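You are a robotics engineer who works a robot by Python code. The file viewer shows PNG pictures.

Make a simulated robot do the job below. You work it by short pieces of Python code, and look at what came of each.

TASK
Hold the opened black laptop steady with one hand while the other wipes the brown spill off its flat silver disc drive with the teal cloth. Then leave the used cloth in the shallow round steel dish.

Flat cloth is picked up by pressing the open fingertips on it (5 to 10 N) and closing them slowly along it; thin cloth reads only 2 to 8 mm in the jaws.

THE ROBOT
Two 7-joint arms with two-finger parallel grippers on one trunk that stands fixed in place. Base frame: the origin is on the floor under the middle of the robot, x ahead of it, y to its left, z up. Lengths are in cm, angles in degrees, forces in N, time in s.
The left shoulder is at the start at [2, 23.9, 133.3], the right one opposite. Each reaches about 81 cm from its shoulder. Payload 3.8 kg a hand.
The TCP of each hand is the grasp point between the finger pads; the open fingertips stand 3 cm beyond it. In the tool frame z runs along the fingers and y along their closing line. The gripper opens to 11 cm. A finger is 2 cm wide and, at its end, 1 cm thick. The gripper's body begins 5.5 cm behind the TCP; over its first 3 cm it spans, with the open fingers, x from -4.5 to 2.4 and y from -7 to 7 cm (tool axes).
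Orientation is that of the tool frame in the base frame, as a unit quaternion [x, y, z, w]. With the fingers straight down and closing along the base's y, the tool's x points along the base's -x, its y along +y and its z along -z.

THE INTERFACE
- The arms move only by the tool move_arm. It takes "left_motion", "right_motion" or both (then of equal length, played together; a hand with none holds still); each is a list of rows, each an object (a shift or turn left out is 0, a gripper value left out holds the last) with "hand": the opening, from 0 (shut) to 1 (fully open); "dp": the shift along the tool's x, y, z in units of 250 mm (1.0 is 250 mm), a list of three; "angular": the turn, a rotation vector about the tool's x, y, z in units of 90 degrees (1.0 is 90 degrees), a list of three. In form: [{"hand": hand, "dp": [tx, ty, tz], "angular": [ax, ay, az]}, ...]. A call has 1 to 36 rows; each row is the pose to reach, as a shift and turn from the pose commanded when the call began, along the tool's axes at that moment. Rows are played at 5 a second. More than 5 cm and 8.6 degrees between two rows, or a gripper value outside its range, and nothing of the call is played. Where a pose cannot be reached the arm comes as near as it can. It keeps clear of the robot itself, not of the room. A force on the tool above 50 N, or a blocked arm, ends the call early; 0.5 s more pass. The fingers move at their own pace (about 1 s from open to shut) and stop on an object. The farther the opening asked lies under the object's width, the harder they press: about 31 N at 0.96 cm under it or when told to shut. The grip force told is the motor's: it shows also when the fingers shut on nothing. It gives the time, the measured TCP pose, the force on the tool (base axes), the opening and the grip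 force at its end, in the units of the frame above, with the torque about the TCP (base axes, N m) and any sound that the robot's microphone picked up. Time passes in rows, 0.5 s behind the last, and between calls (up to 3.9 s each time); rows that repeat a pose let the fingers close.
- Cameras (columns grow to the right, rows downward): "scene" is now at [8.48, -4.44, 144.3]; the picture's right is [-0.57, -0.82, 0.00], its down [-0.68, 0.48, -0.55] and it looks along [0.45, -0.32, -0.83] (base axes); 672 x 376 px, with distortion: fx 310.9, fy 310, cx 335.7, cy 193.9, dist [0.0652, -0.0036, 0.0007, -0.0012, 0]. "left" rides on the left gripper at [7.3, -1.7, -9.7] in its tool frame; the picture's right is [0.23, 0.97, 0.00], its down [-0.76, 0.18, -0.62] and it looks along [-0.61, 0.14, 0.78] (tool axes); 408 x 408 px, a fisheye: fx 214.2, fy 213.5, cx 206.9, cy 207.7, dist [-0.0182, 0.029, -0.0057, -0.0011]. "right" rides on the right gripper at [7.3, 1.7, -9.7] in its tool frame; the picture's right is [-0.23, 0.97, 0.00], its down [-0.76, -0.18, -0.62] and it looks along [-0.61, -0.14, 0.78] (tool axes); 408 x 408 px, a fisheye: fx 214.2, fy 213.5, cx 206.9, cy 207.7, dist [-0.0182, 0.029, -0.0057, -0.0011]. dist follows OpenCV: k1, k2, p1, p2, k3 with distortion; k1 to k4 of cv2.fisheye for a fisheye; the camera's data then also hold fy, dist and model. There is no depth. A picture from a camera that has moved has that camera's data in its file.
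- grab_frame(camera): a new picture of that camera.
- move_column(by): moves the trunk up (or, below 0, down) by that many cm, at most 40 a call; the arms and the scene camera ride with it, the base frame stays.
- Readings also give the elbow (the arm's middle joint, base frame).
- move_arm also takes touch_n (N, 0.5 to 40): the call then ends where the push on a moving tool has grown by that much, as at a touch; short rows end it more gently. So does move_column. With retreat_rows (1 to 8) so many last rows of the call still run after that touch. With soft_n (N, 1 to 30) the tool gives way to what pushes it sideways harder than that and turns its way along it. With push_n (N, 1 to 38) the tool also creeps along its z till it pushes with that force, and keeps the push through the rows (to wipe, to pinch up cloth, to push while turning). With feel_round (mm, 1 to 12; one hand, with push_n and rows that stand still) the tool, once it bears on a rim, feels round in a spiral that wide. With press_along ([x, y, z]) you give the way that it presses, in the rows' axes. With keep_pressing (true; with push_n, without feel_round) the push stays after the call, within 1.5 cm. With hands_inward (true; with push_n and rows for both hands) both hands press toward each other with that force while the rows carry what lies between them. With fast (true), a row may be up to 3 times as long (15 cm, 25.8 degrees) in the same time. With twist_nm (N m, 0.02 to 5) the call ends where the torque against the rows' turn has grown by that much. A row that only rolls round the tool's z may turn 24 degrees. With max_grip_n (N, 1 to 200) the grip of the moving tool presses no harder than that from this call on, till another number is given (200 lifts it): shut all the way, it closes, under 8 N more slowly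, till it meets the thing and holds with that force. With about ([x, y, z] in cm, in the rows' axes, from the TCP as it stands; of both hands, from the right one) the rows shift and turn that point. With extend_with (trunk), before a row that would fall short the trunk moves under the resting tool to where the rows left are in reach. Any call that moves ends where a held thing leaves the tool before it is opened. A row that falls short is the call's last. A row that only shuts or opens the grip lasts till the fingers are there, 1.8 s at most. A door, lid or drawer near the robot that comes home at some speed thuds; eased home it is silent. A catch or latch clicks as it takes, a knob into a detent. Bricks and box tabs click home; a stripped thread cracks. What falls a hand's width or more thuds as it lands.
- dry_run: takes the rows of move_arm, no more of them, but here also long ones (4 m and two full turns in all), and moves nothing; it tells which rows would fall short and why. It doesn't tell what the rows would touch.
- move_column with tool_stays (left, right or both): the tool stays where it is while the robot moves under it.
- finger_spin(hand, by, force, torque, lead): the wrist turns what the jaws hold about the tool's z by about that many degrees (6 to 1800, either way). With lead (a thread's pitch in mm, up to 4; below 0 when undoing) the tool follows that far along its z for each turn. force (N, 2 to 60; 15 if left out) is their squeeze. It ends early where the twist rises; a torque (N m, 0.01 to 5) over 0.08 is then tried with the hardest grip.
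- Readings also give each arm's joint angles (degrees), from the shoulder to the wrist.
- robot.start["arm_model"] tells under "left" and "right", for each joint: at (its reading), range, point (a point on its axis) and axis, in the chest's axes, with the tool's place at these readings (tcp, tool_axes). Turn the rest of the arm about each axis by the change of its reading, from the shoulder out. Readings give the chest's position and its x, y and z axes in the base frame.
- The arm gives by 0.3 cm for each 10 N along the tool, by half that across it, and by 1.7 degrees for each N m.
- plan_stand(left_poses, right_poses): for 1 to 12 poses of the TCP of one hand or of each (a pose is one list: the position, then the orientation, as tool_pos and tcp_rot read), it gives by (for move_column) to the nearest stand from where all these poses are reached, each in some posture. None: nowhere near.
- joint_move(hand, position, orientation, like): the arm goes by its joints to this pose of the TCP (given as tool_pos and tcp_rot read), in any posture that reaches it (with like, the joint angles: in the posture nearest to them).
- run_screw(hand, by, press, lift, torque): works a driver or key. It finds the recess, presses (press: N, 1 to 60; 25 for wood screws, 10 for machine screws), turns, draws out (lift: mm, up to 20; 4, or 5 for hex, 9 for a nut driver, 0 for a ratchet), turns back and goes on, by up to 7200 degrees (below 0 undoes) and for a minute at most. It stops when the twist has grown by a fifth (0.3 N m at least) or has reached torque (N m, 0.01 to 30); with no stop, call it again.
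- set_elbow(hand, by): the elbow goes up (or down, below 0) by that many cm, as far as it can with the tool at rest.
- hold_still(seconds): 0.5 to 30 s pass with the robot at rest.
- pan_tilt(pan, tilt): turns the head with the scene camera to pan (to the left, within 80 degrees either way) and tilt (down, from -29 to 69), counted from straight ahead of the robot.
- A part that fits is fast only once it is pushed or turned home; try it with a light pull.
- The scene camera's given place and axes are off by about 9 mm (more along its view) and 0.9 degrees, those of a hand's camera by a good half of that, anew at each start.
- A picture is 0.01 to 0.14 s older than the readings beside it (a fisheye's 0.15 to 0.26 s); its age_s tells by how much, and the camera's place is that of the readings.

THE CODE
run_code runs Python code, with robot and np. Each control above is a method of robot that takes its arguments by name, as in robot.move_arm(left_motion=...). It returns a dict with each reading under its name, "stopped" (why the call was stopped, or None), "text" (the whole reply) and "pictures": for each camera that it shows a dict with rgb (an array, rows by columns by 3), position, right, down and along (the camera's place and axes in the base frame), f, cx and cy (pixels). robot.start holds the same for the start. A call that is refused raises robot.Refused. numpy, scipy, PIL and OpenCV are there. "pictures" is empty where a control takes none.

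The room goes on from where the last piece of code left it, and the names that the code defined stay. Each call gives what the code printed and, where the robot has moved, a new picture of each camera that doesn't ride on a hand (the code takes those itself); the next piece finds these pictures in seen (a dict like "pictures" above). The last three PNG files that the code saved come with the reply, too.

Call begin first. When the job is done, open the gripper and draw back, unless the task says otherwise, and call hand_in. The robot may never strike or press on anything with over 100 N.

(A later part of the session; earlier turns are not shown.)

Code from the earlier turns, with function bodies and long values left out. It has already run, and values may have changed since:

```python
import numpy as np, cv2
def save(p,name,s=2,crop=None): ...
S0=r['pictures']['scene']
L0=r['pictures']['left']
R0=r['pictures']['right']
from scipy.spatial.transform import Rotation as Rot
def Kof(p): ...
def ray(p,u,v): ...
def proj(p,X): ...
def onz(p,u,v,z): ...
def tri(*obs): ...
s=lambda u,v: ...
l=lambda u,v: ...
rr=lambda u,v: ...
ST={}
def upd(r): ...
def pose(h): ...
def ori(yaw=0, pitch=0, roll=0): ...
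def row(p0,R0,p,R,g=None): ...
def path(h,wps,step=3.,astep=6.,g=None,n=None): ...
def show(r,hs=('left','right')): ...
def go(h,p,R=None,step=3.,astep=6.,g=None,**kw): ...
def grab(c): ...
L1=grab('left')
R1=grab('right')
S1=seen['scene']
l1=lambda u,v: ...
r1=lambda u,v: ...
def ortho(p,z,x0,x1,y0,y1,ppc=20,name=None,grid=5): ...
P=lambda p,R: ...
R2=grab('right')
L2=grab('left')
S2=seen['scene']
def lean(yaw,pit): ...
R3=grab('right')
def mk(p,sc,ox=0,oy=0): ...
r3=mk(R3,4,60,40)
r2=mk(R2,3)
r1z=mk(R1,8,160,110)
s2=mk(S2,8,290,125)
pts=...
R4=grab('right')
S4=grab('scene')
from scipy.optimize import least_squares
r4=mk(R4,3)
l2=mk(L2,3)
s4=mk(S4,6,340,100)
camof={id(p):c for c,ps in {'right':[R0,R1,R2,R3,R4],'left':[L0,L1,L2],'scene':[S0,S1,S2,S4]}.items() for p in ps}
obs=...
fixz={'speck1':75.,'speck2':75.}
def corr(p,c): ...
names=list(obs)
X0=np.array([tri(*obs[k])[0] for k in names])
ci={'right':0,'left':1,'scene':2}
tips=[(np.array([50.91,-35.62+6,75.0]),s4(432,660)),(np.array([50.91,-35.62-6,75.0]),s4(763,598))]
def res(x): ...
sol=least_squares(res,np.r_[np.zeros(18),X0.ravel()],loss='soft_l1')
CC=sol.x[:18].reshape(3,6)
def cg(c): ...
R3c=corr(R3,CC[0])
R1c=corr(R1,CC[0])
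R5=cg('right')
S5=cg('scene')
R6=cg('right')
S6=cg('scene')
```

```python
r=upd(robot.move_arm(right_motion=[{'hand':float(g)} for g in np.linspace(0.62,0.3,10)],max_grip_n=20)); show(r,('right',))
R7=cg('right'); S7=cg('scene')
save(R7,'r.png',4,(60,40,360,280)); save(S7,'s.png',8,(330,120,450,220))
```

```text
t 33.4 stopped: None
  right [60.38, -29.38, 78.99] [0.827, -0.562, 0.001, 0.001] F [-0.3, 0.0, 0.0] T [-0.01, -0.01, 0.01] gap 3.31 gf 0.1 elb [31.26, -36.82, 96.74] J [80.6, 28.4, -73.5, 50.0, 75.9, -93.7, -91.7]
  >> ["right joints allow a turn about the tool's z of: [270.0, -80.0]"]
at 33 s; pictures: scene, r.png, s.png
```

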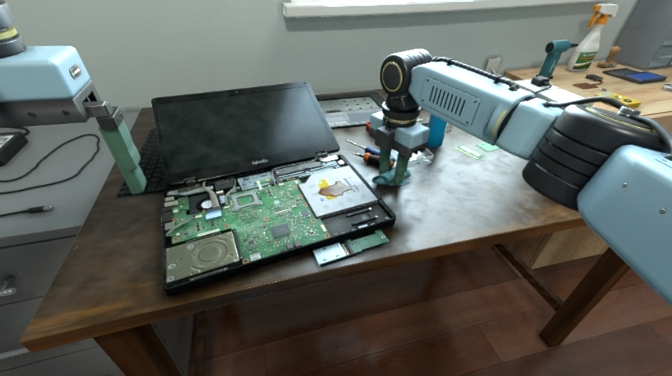

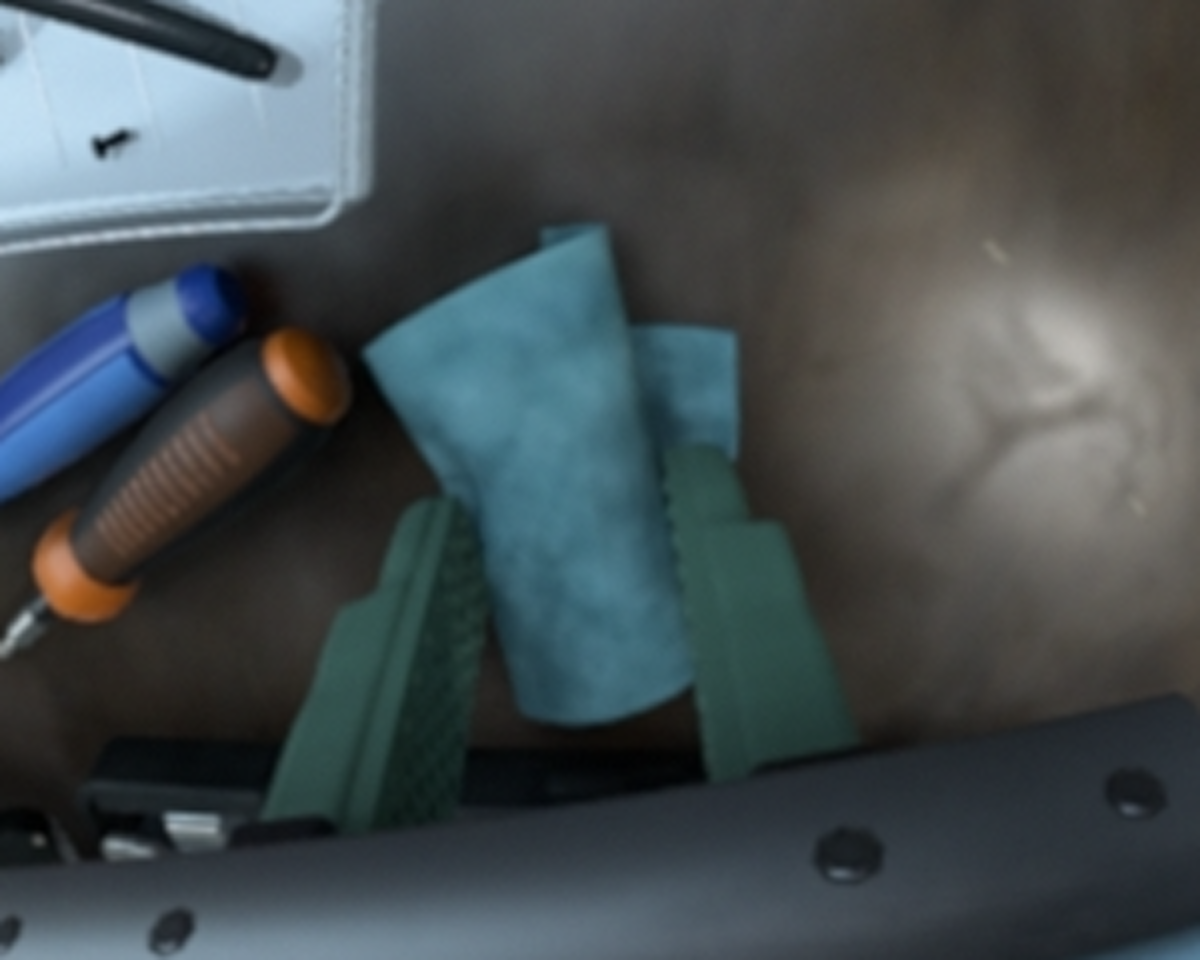

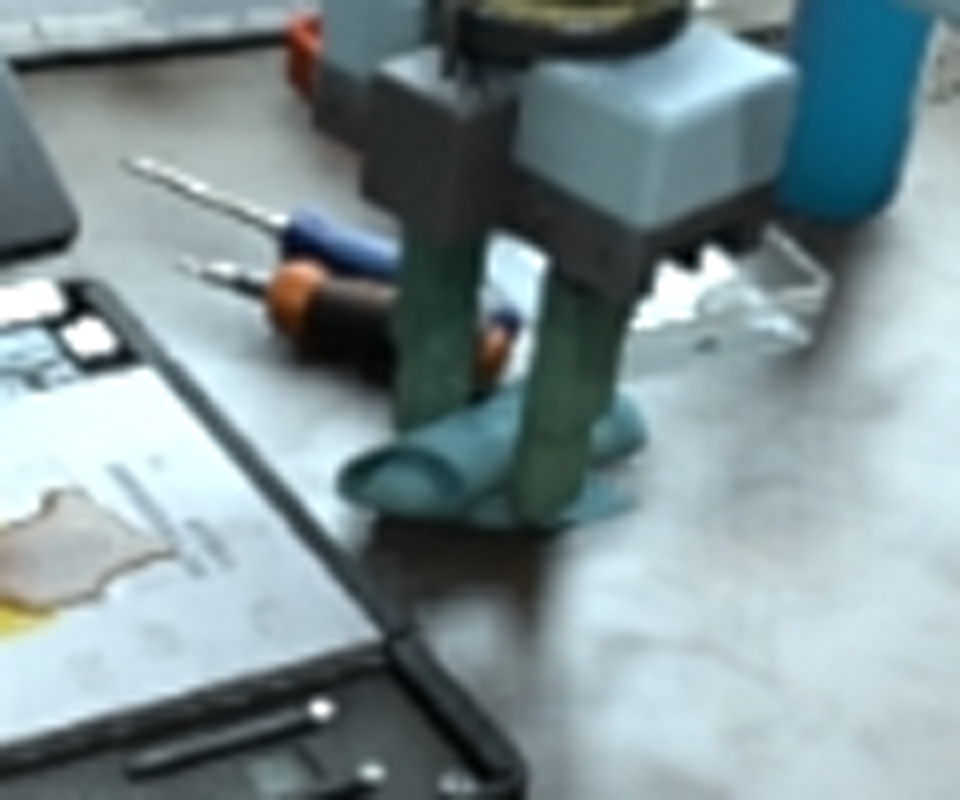

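```python
rows=[{'hand':float(g),'dp':[0,0,0.25/25]} for g in np.linspace(0.27,0.0,10)]+[{'hand':0.,'dp':[0,0,0.25/25]}]*3
r=upd(robot.move_arm(right_motion=rows,max_grip_n=30)); show(r,('right',))
R7=cg('right')
save(R7,'l.png',3,(60,40,360,280))
go('right',[60,-29.3,85],ori(112),step=0.8)
R8=cg('right'); S8=cg('scene')
save(R8,'r.png',4,(60,40,360,280)); save(S8,'s.png',8,(330,100,450,210))
```

```text
t 51.1 stopped: None
  right [60.37, -29.39, 78.85] [0.827, -0.562, 0.001, 0.001] F [-0.6, 0.1, 1.2] T [-0.03, 0.02, 0.02] gap 0.52 gf 4.2 elb [31.44, -36.59, 96.67] J [80.4, 28.4, -73.5, 50.0, 75.8, -93.6, -91.7]
  >> ["right joints allow a turn about the tool's z of: [270.0, -80.0]"]
t 53.2 stopped: None
  right [59.9, -29.17, 84.82] [0.83, -0.558, 0.001, 0.0] F [0.2, -0.9, 0.1] T [0.02, 0.02, -0.01] gap 0.5 gf 3.6 elb [31.33, -37.26, 99.65] J [87.0, 29.7, -74.9, 52.6, 79.5, -99.1, -90.4]
  >> ["right joints allow a turn about the tool's z of: [260.0, -80.0]"]
at 53 s; pictures: scene, l.png, r.png, s.png
```

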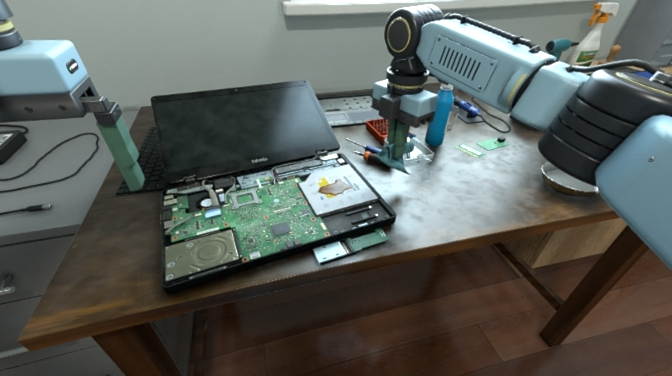

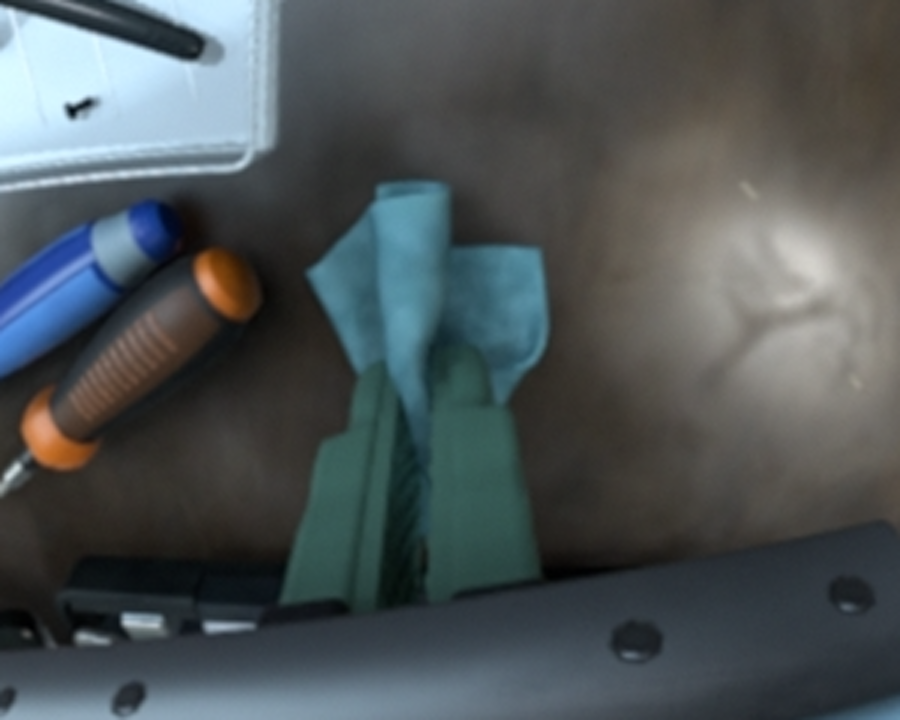

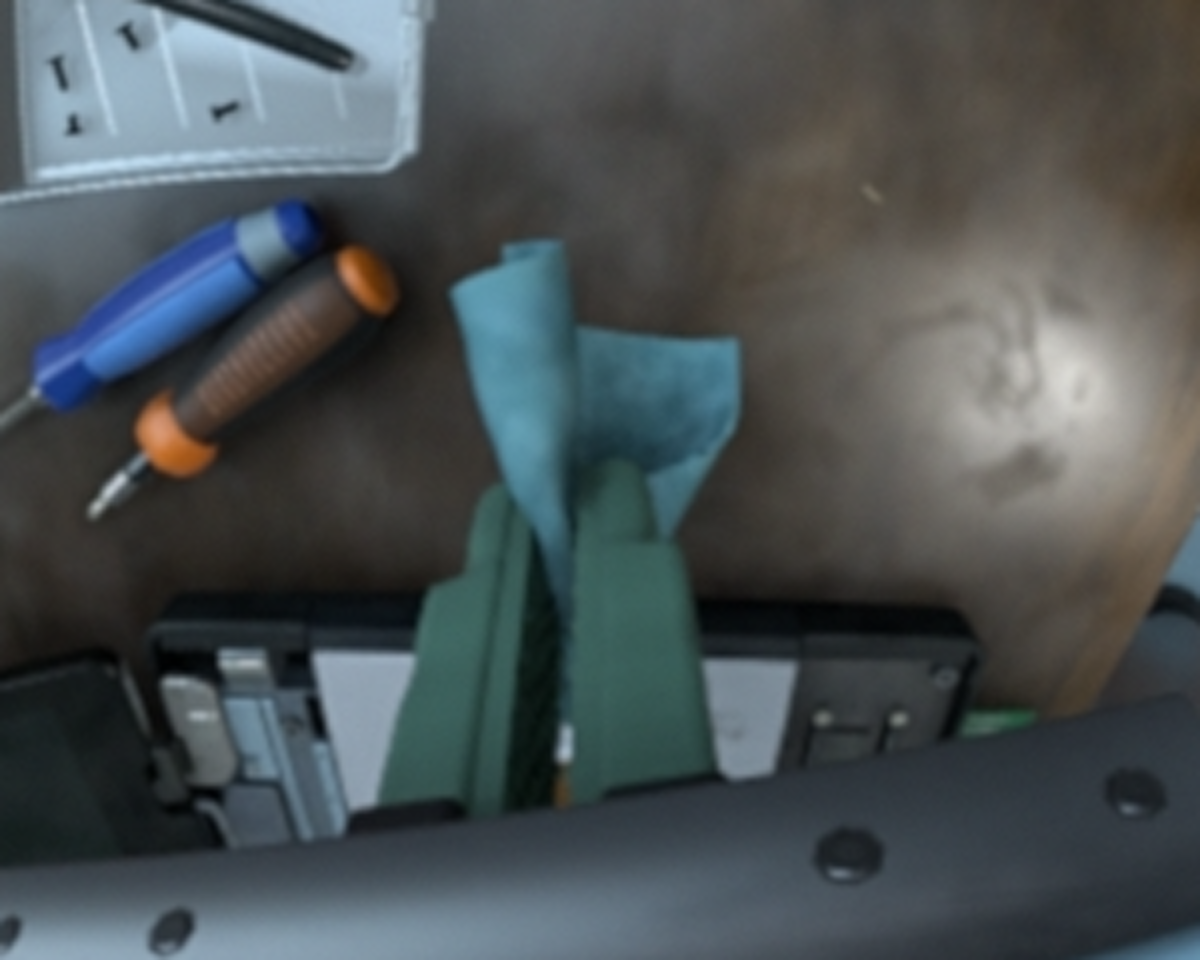

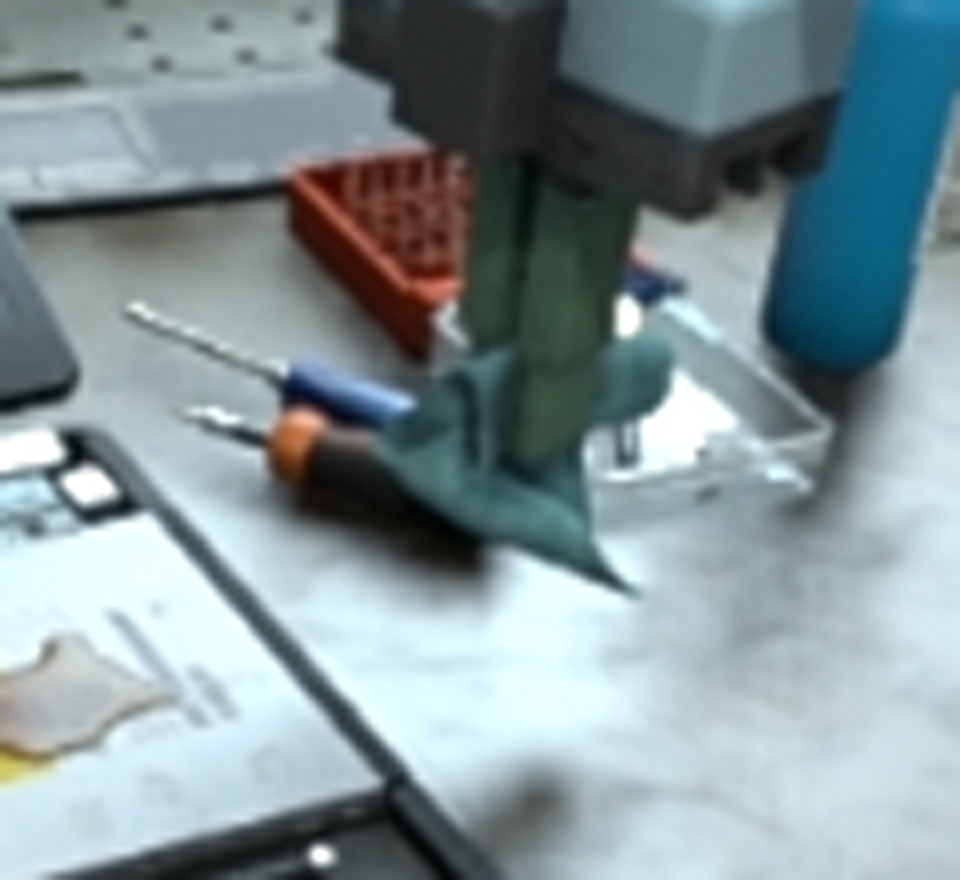

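```python
go('left',[46,12,86],ori(0),g=1.0)
L3=cg('left'); S9=cg('scene')
save(L3,'l.png',4,(60,20,360,260)); save(S9,'s.png',7,(140,190,300,310))
ortho(L3,77.0,38,58,-2,20,45,'r.png',grid=2)
print(ST['right_finger_gap'],ST['right_gripper_force'])
```

```text
t 54.8 stopped: None
  left [45.92, 12.07, 86.01] [0.0, 1.0, 0.001, -0.001] F [0.4, -0.1, 0.2] T [0.01, 0.01, 0.01] gap 11.0 gf 0.1 elb [31.07, 37.66, 104.53] J [98.2, 30.8, -93.0, 96.5, -82.9, 90.5, -114.5]
  >> ["left joints allow a turn about the tool's z of: [50.0, -290.0]"]
0.5 3.4
at 55 s; pictures: scene, l.png, s.png, r.png
```

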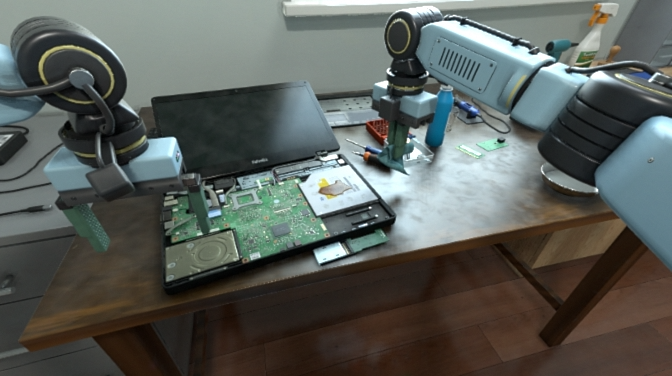

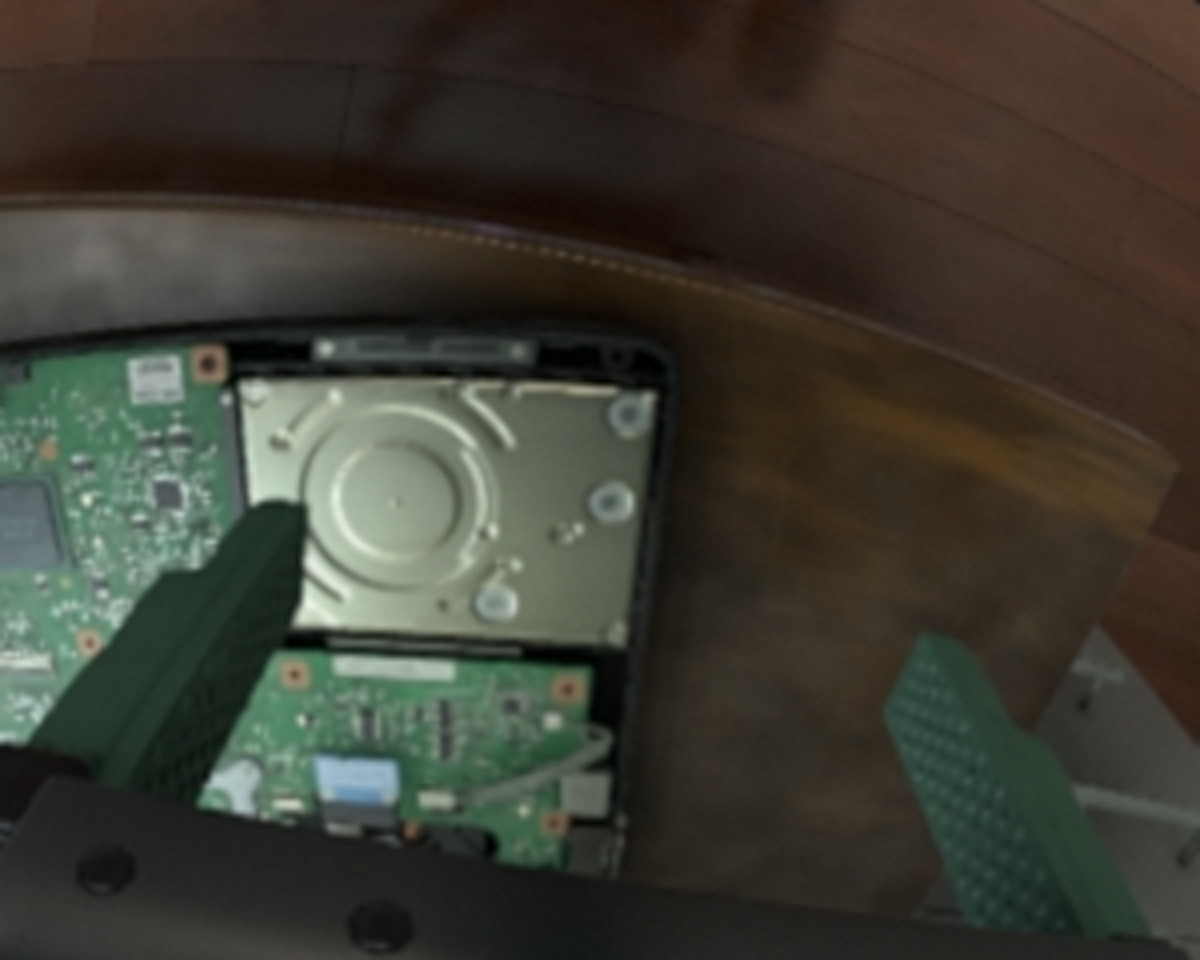

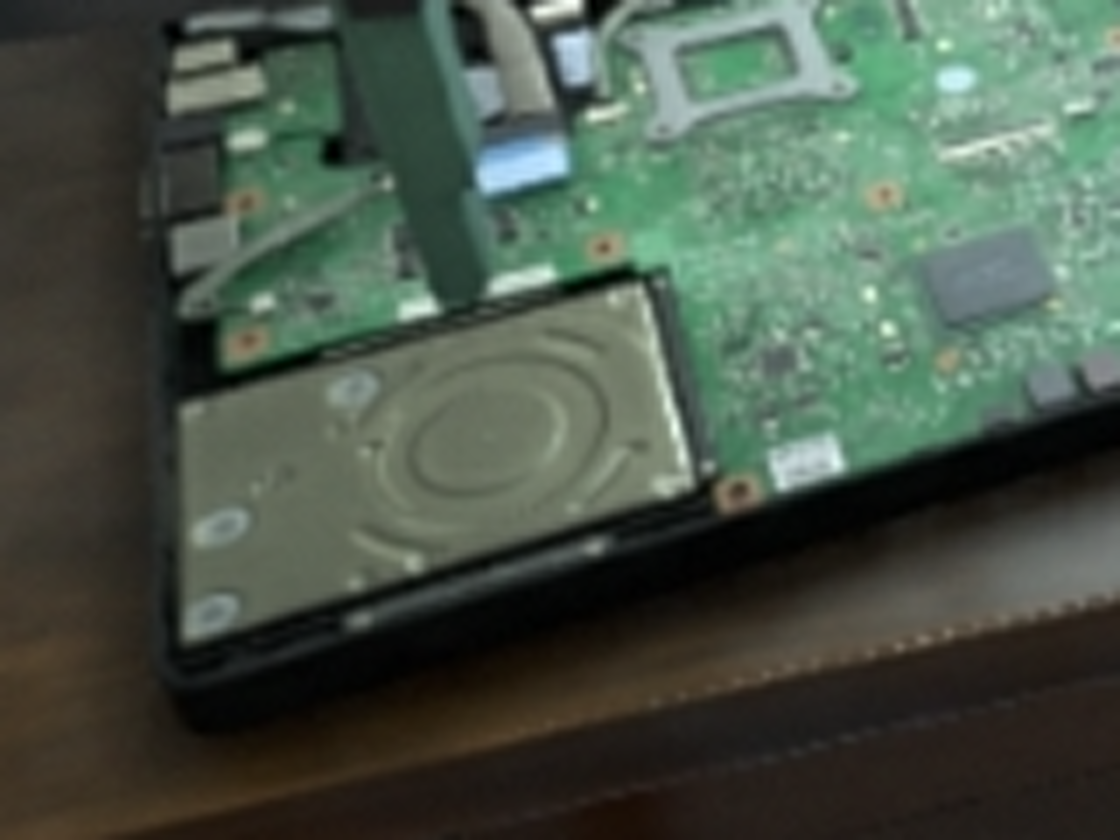

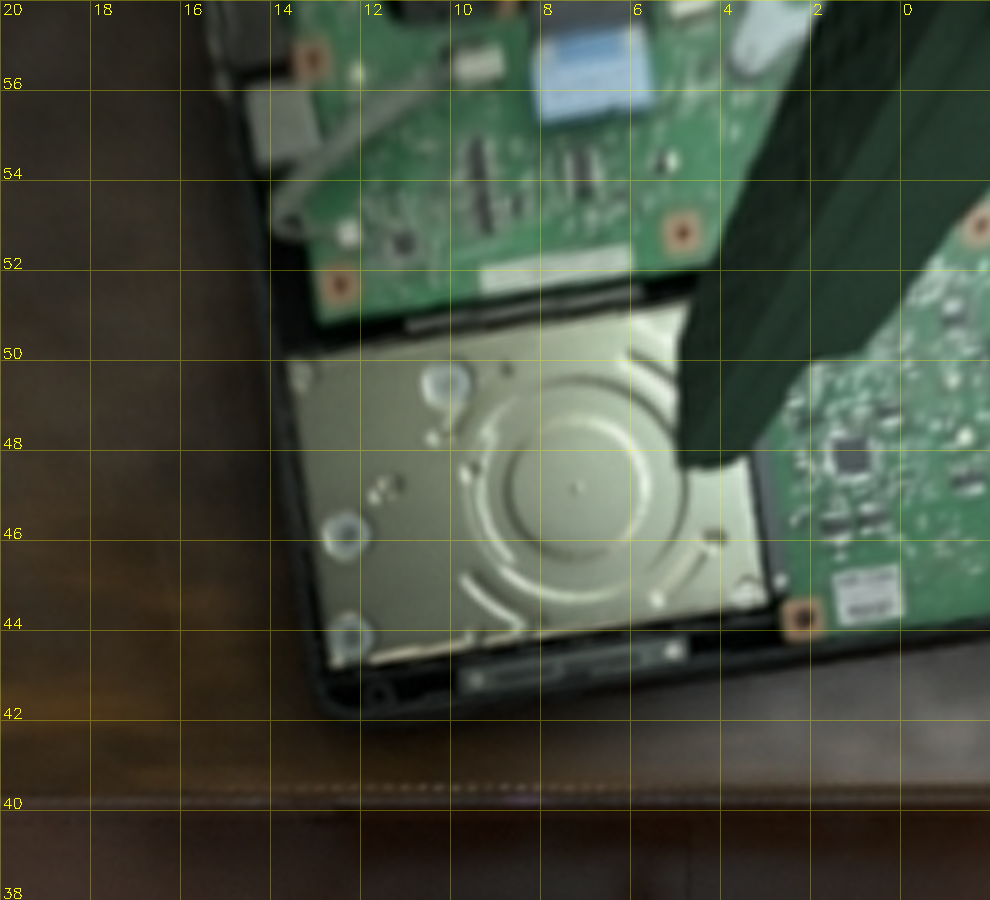

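```python
go('left',[47.3,13.0,82.5],ori(8),g=0.0,step=1.5)
r=upd(robot.move_arm(left_motion=[{'hand':0.}])); show(r,('left',))
r=go('left',[47.3,13.0,79.0],ori(8),step=0.25,touch_n=4)
L4=cg('left'); S9=cg('scene')
save(L4,'l.png',4,(60,20,360,260)); save(S9,'s.png',7,(120,190,280,310))
```

```text
t 56.0 stopped: None
  left [47.43, 13.08, 82.45] [-0.069, 0.998, -0.001, 0.001] F [-0.5, -0.3, 0.5] T [-0.02, 0.01, -0.03] gap 0.0 gf 4.7 elb [30.93, 37.98, 102.8] J [94.7, 31.2, -94.9, 94.1, -86.3, 87.1, -109.4]
  >> ["left joints allow a turn about the tool's z of: [60.0, -280.0]"]
t 56.2 stopped: None
  left [47.43, 13.07, 82.48] [-0.069, 0.998, -0.002, 0.002] F [0.0, 0.0, -0.4] T [0.0, 0.0, -0.03] gap 0.0 gf 23.2 elb [30.93, 37.98, 102.8] J [94.8, 31.3, -94.9, 94.1, -86.3, 87.1, -109.4]
  >> ["left joints allow a turn about the tool's z of: [60.0, -280.0]"]
t 59.2 stopped: stopped in row 13 (left hand): the force on the tool changed by as much as was asked; the commanded pose now lies on the row's line, as far along as the tool got
  left [47.24, 12.86, 79.93] [-0.069, 0.998, 0.001, -0.002] F [-0.2, 0.4, 1.2] T [0.02, 0.0, -0.01] gap 0.0 gf 22.6 elb [31.27, 38.24, 101.53] J [92.3, 31.0, -96.0, 94.0, -88.2, 85.2, -109.2]
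  >> ["left joints allow a turn about the tool's z of: [60.0, -280.0]", "stopped in row 13 (left hand): the force on the tool changed by as much as was asked; the commanded pose now lies on the row's line, as far along as the tool got"]
at 59 s; pictures: scene, l.png, s.png
```

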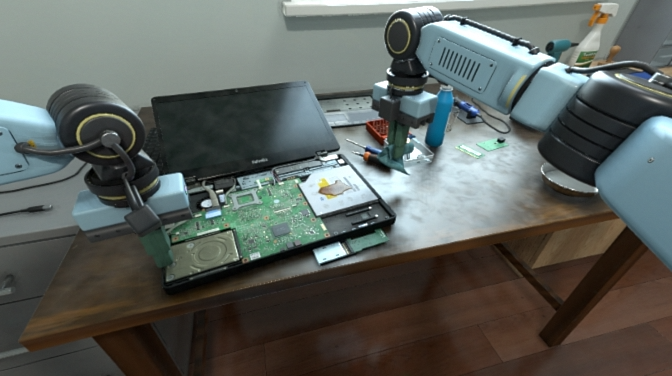

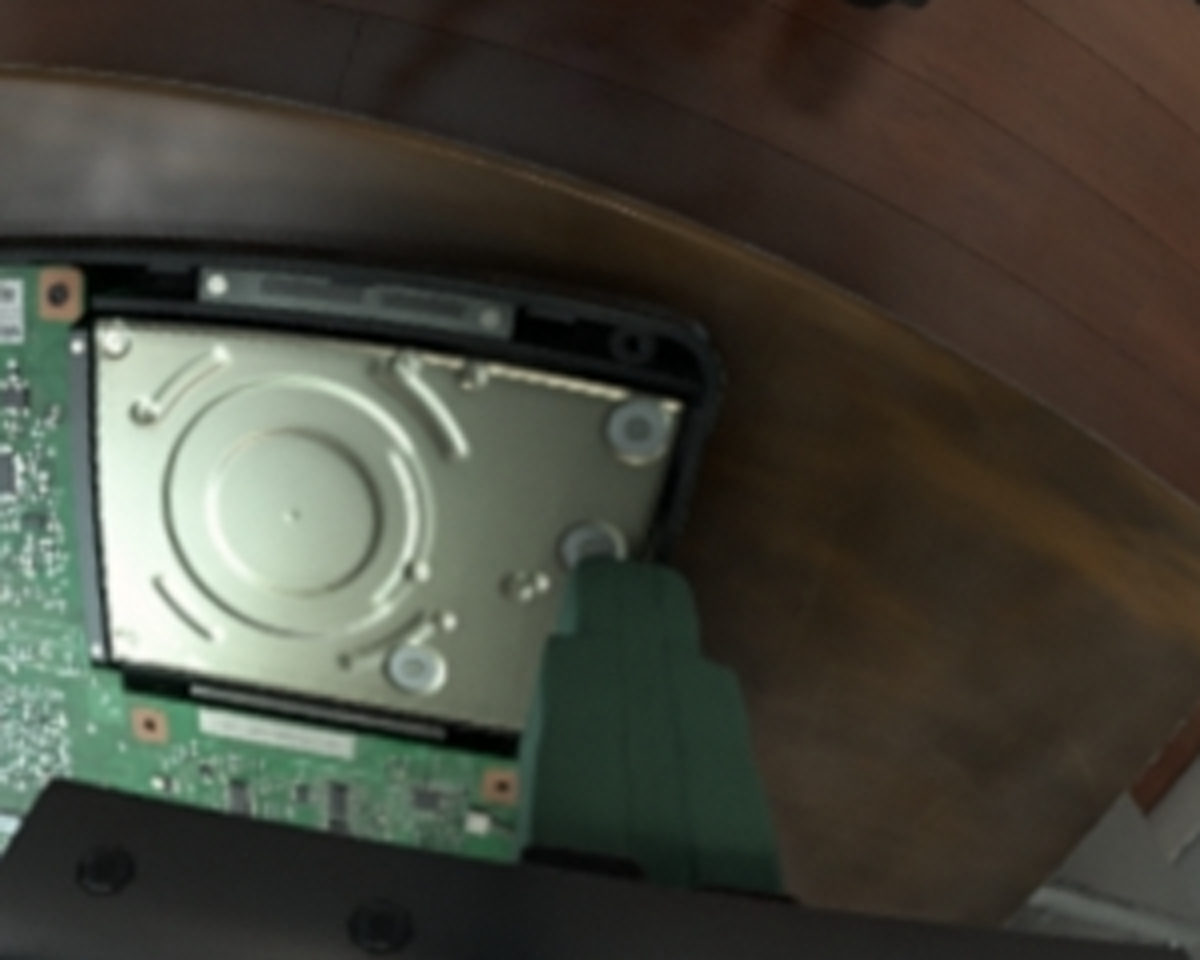

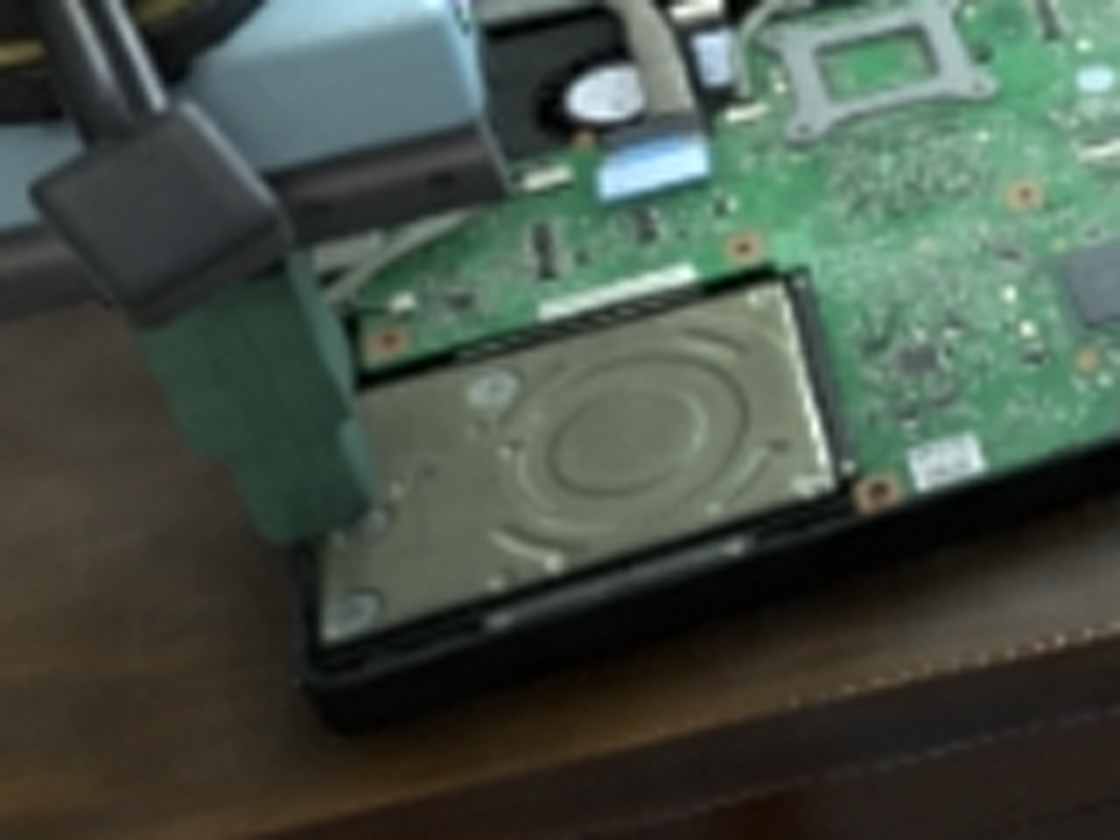

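```python
r=upd(robot.move_arm(left_motion=[{}]*6,push_n=10,keep_pressing=True)); show(r)
r=upd(robot.move_arm(right_motion=[{'hand':0.}]*2,max_grip_n=200)); show(r)
r=go('right',[58.5,-20.5,86],ori(112),step=1.5); show(r,('left',))
R9=cg('right'); S9=cg('scene')
save(R9,'r.png',4,(60,40,360,280)); save(S9,'s.png',8,(280,100,420,230))
```

```text
t 60.6 stopped: None
  left [47.24, 12.86, 79.92] [-0.07, 0.998, 0.001, -0.001] F [-1.4, 2.1, 10.2] T [0.1, 0.05, -0.05] gap 0.0 gf 22.8 elb [31.13, 38.27, 101.73] J [92.2, 31.0, -96.0, 94.0, -88.4, 85.2, -109.2]
  right [59.85, -29.16, 84.83] [0.83, -0.558, 0.001, 0.0] F [0.2, -0.3, 0.0] T [0.02, 0.01, -0.01] gap 0.5 gf 3.8 elb [31.26, -37.17, 99.75] J [86.8, 29.7, -74.9, 52.6, 79.4, -99.0, -90.5]
  >> ["left joints allow a turn about the tool's z of: [60.0, -280.0]"]
t 61.1 stopped: None
  left [47.24, 12.86, 79.92] [-0.07, 0.998, 0.001, -0.001] F [-1.1, 1.1, 10.7] T [0.1, 0.03, 0.0] gap 0.0 gf 22.7 elb [31.13, 38.27, 101.73] J [92.2, 31.0, -96.0, 94.0, -88.4, 85.2, -109.2]
  right [59.85, -29.16, 84.84] [0.83, -0.558, 0.001, 0.0] F [-0.9, -0.6, -0.1] T [0.03, -0.02, 0.01] gap 0.5 gf 3.8 elb [31.26, -37.17, 99.75] J [86.8, 29.7, -74.9, 52.6, 79.4, -99.0, -90.5]
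  >> ["right joints allow a turn about the tool's z of: [260.0, -80.0]"]
t 63.4 stopped: None
  right [58.49, -20.61, 85.79] [0.83, -0.558, 0.001, 0.0] F [-0.5, 0.1, -0.7] T [-0.02, -0.01, 0.04] gap 0.5 gf 3.0 elb [32.66, -34.21, 99.27] J [86.5, 24.0, -73.3, 59.2, 79.2, -101.3, -78.5]
  >> ["right joints allow a turn about the tool's z of: [250.0, -90.0]"]
t 63.4 stopped: None
  left [47.24, 12.86, 79.92] [-0.07, 0.998, 0.001, -0.001] F [-1.1, 1.5, 10.1] T [0.09, 0.08, -0.03] gap 0.0 gf 22.8 elb [31.13, 38.27, 101.73] J [92.2, 31.0, -96.0, 94.0, -88.4, 85.2, -109.2]
  >> ["right joints allow a turn about the tool's z of: [250.0, -90.0]"]
at 63 s; pictures: scene, r.png, s.png
```

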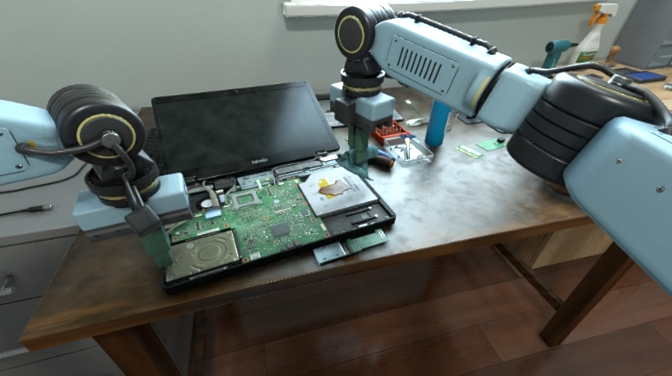

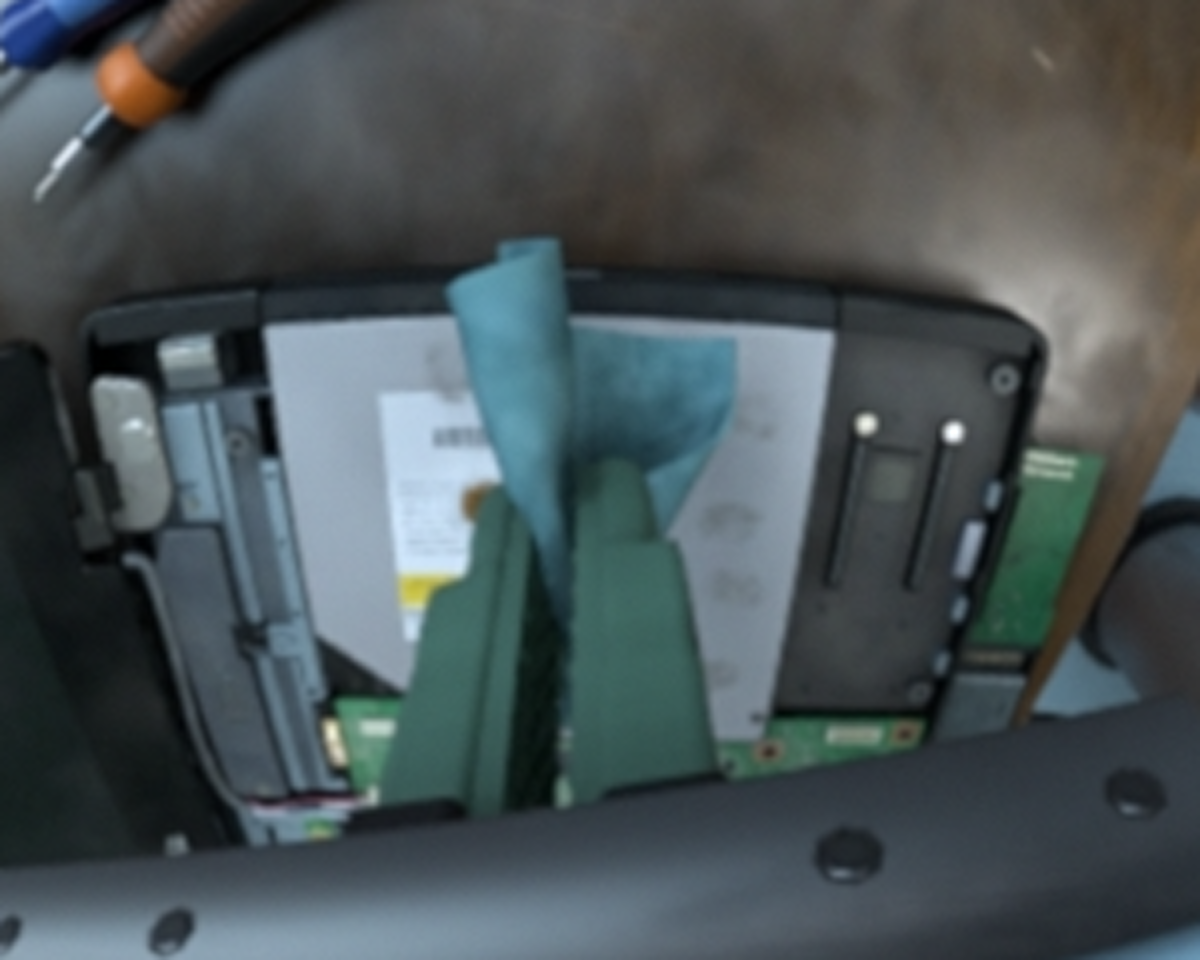

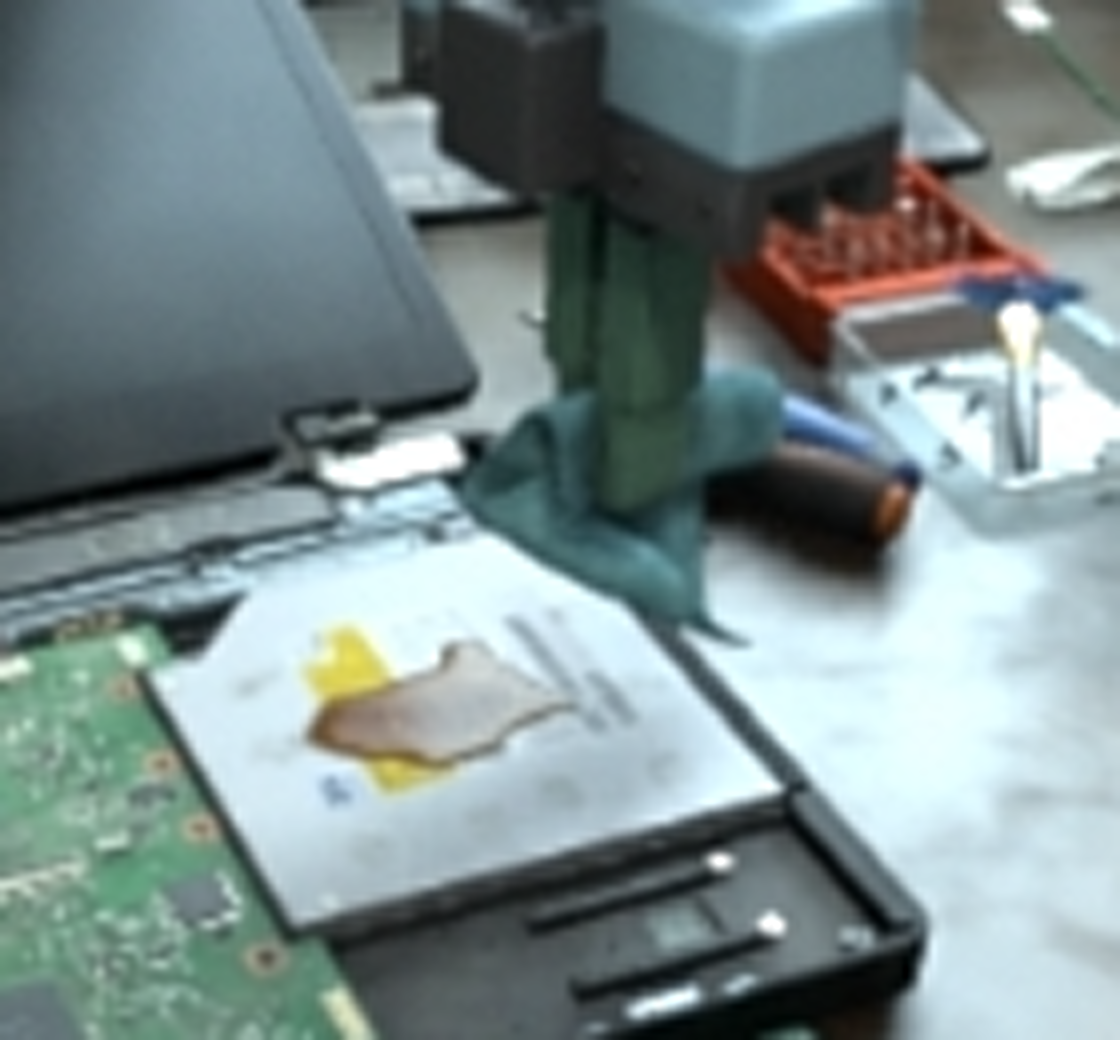

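```python
go('right',[58.2,-12.3,85],ori(112),step=1.5)
r=go('right',[58.2,-12.3,80.0],ori(112),step=0.3,touch_n=3); show(r,('left',))
R9=cg('right'); S9=cg('scene')
save(R9,'r.png',4,(60,40,360,280)); save(S9,'s.png',8,(260,110,400,230))
```

```text
t 65.1 stopped: None
  right [58.21, -12.33, 85.07] [0.827, -0.562, 0.001, 0.001] F [-0.5, 0.3, 0.5] T [0.0, -0.02, -0.01] gap 0.5 gf 3.7 elb [33.95, -29.1, 99.44] J [87.3, 14.3, -75.5, 55.7, 79.9, -99.9, -71.3]
  >> ["right joints allow a turn about the tool's z of: [250.0, -100.0]"]
t 69.3 stopped: stopped in row 17 (right hand): the force on the tool changed by as much as was asked; the commanded pose now lies on the row's line, as far along as the tool got
  right [58.3, -12.25, 80.52] [0.829, -0.559, 0.002, 0.0] F [0.5, 0.2, 1.0] T [0.0, -0.01, 0.02] gap 0.5 gf 3.8 elb [34.23, -29.19, 97.0] J [83.0, 14.4, -76.2, 56.2, 77.5, -96.0, -71.9]
  >> ["right joints allow a turn about the tool's z of: [250.0, -100.0]", "stopped in row 17 (right hand): the force on the tool changed by as much as was asked; the commanded pose now lies on the row's line, as far along as the tool got"]
t 69.3 stopped: stopped in row 17 (right hand): the force on the tool changed by as much as was asked; the commanded pose now lies on the row's line, as far along as the tool got
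  left [47.24, 12.86, 79.92] [-0.07, 0.998, 0.001, -0.001] F [-1.8, 1.6, 9.7] T [0.08, 0.02, -0.03] gap 0.0 gf 23.1 elb [31.32, 37.71, 101.35] J [92.5, 31.0, -95.8, 94.0, -88.2, 85.4, -109.2]
  >> ["right joints allow a turn about the tool's z of: [250.0, -100.0]", "stopped in row 17 (right hand): the force on the tool changed by as much as was asked; the commanded pose now lies on the row's line, as far along as the tool got"]
at 69 s; pictures: scene, r.png, s.png
```

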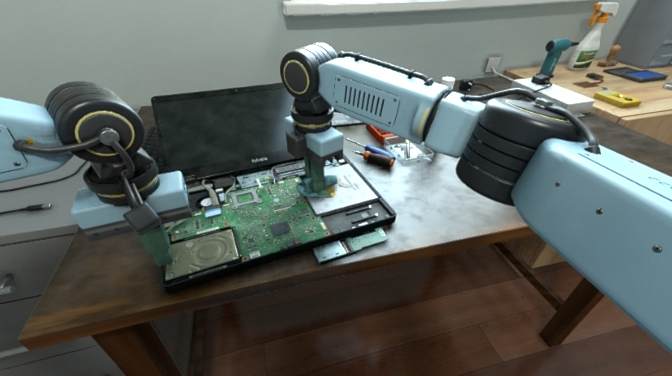

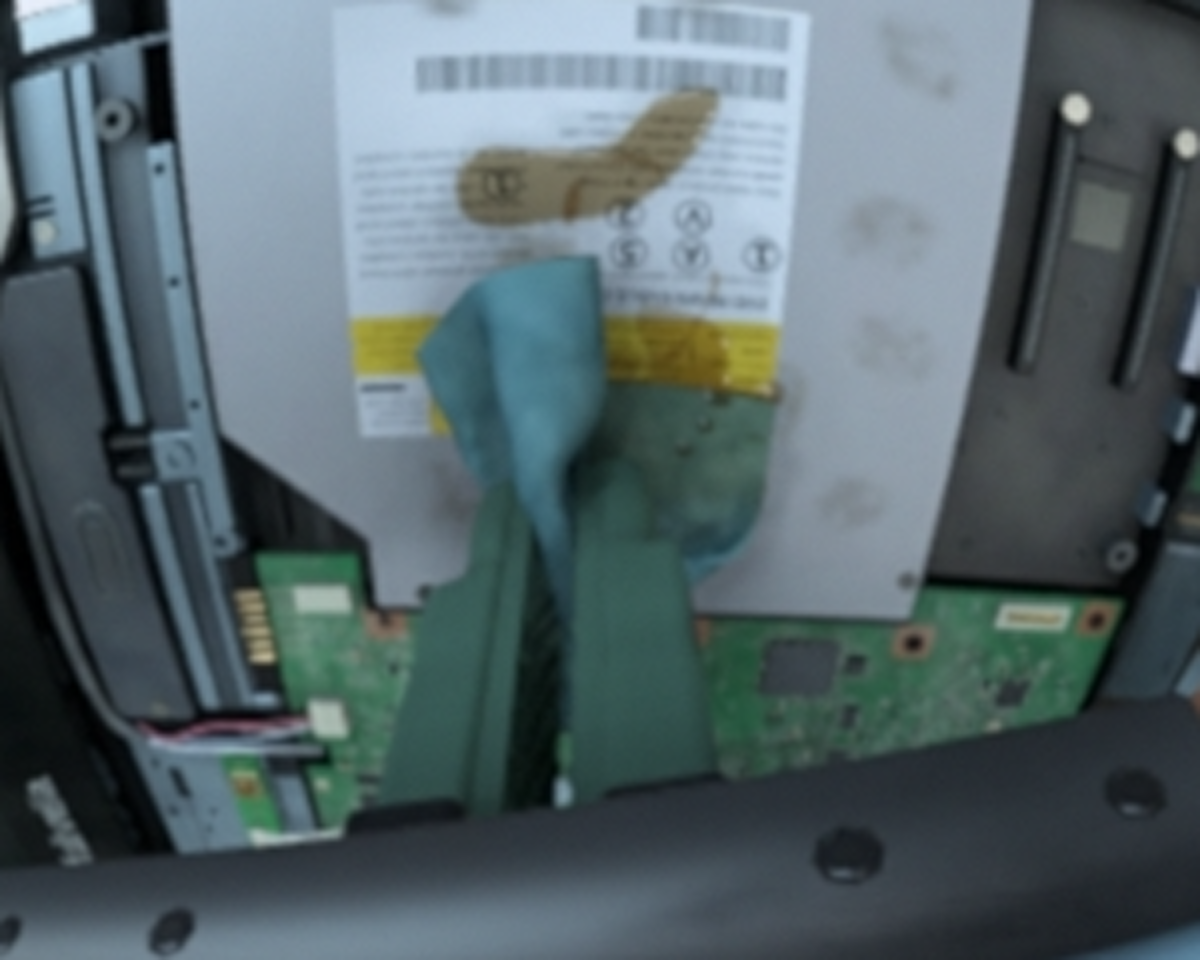

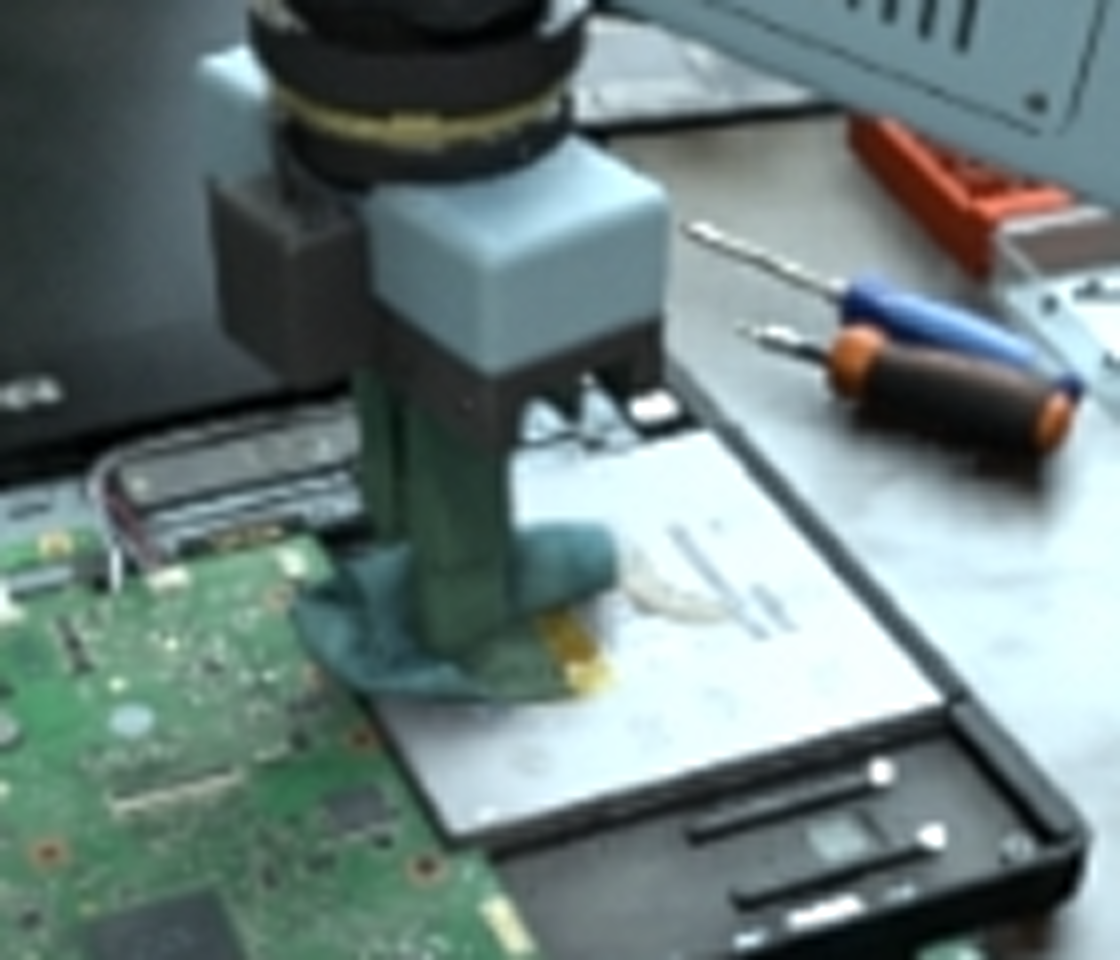

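```python
def wipe(wps,push=4,step=0.5,R=None):
    p0,R0=pose('right')
    rows=[{}]*2+path('right',[([x,y,p0[2]],R) for x,y in wps],step=step)+[]
    rows.append(rows[-1])
    assert len(rows)<=36,len(rows)
    r=upd(robot.move_arm(right_motion=rows,push_n=push)); show(r); return r
wipe([(58.9,-19.5)],step=0.4)
R9=cg('right'); S9=cg('scene')
save(R9,'r.png',4,(60,40,360,280)); save(S9,'s.png',8,(260,110,400,230))
```

```text
t 73.9 stopped: None
  left [47.24, 12.86, 79.92] [-0.07, 0.998, 0.0, -0.001] F [0.1, 0.5, 9.5] T [0.06, 0.05, -0.01] gap 0.0 gf 22.6 elb [31.32, 37.71, 101.35] J [92.5, 31.0, -95.8, 94.0, -88.2, 85.4, -109.2]
  right [58.86, -19.29, 80.49] [0.83, -0.557, -0.004, -0.001] F [0.2, 0.4, 4.5] T [0.05, 0.0, -0.01] gap 0.49 gf 4.1 elb [33.09, -33.43, 96.84] J [82.1, 22.2, -74.6, 57.4, 77.6, -96.4, -78.7]
  >> ["right joints allow a turn about the tool's z of: [260.0, -90.0]"]
at 74 s; pictures: scene, r.png, s.png
```

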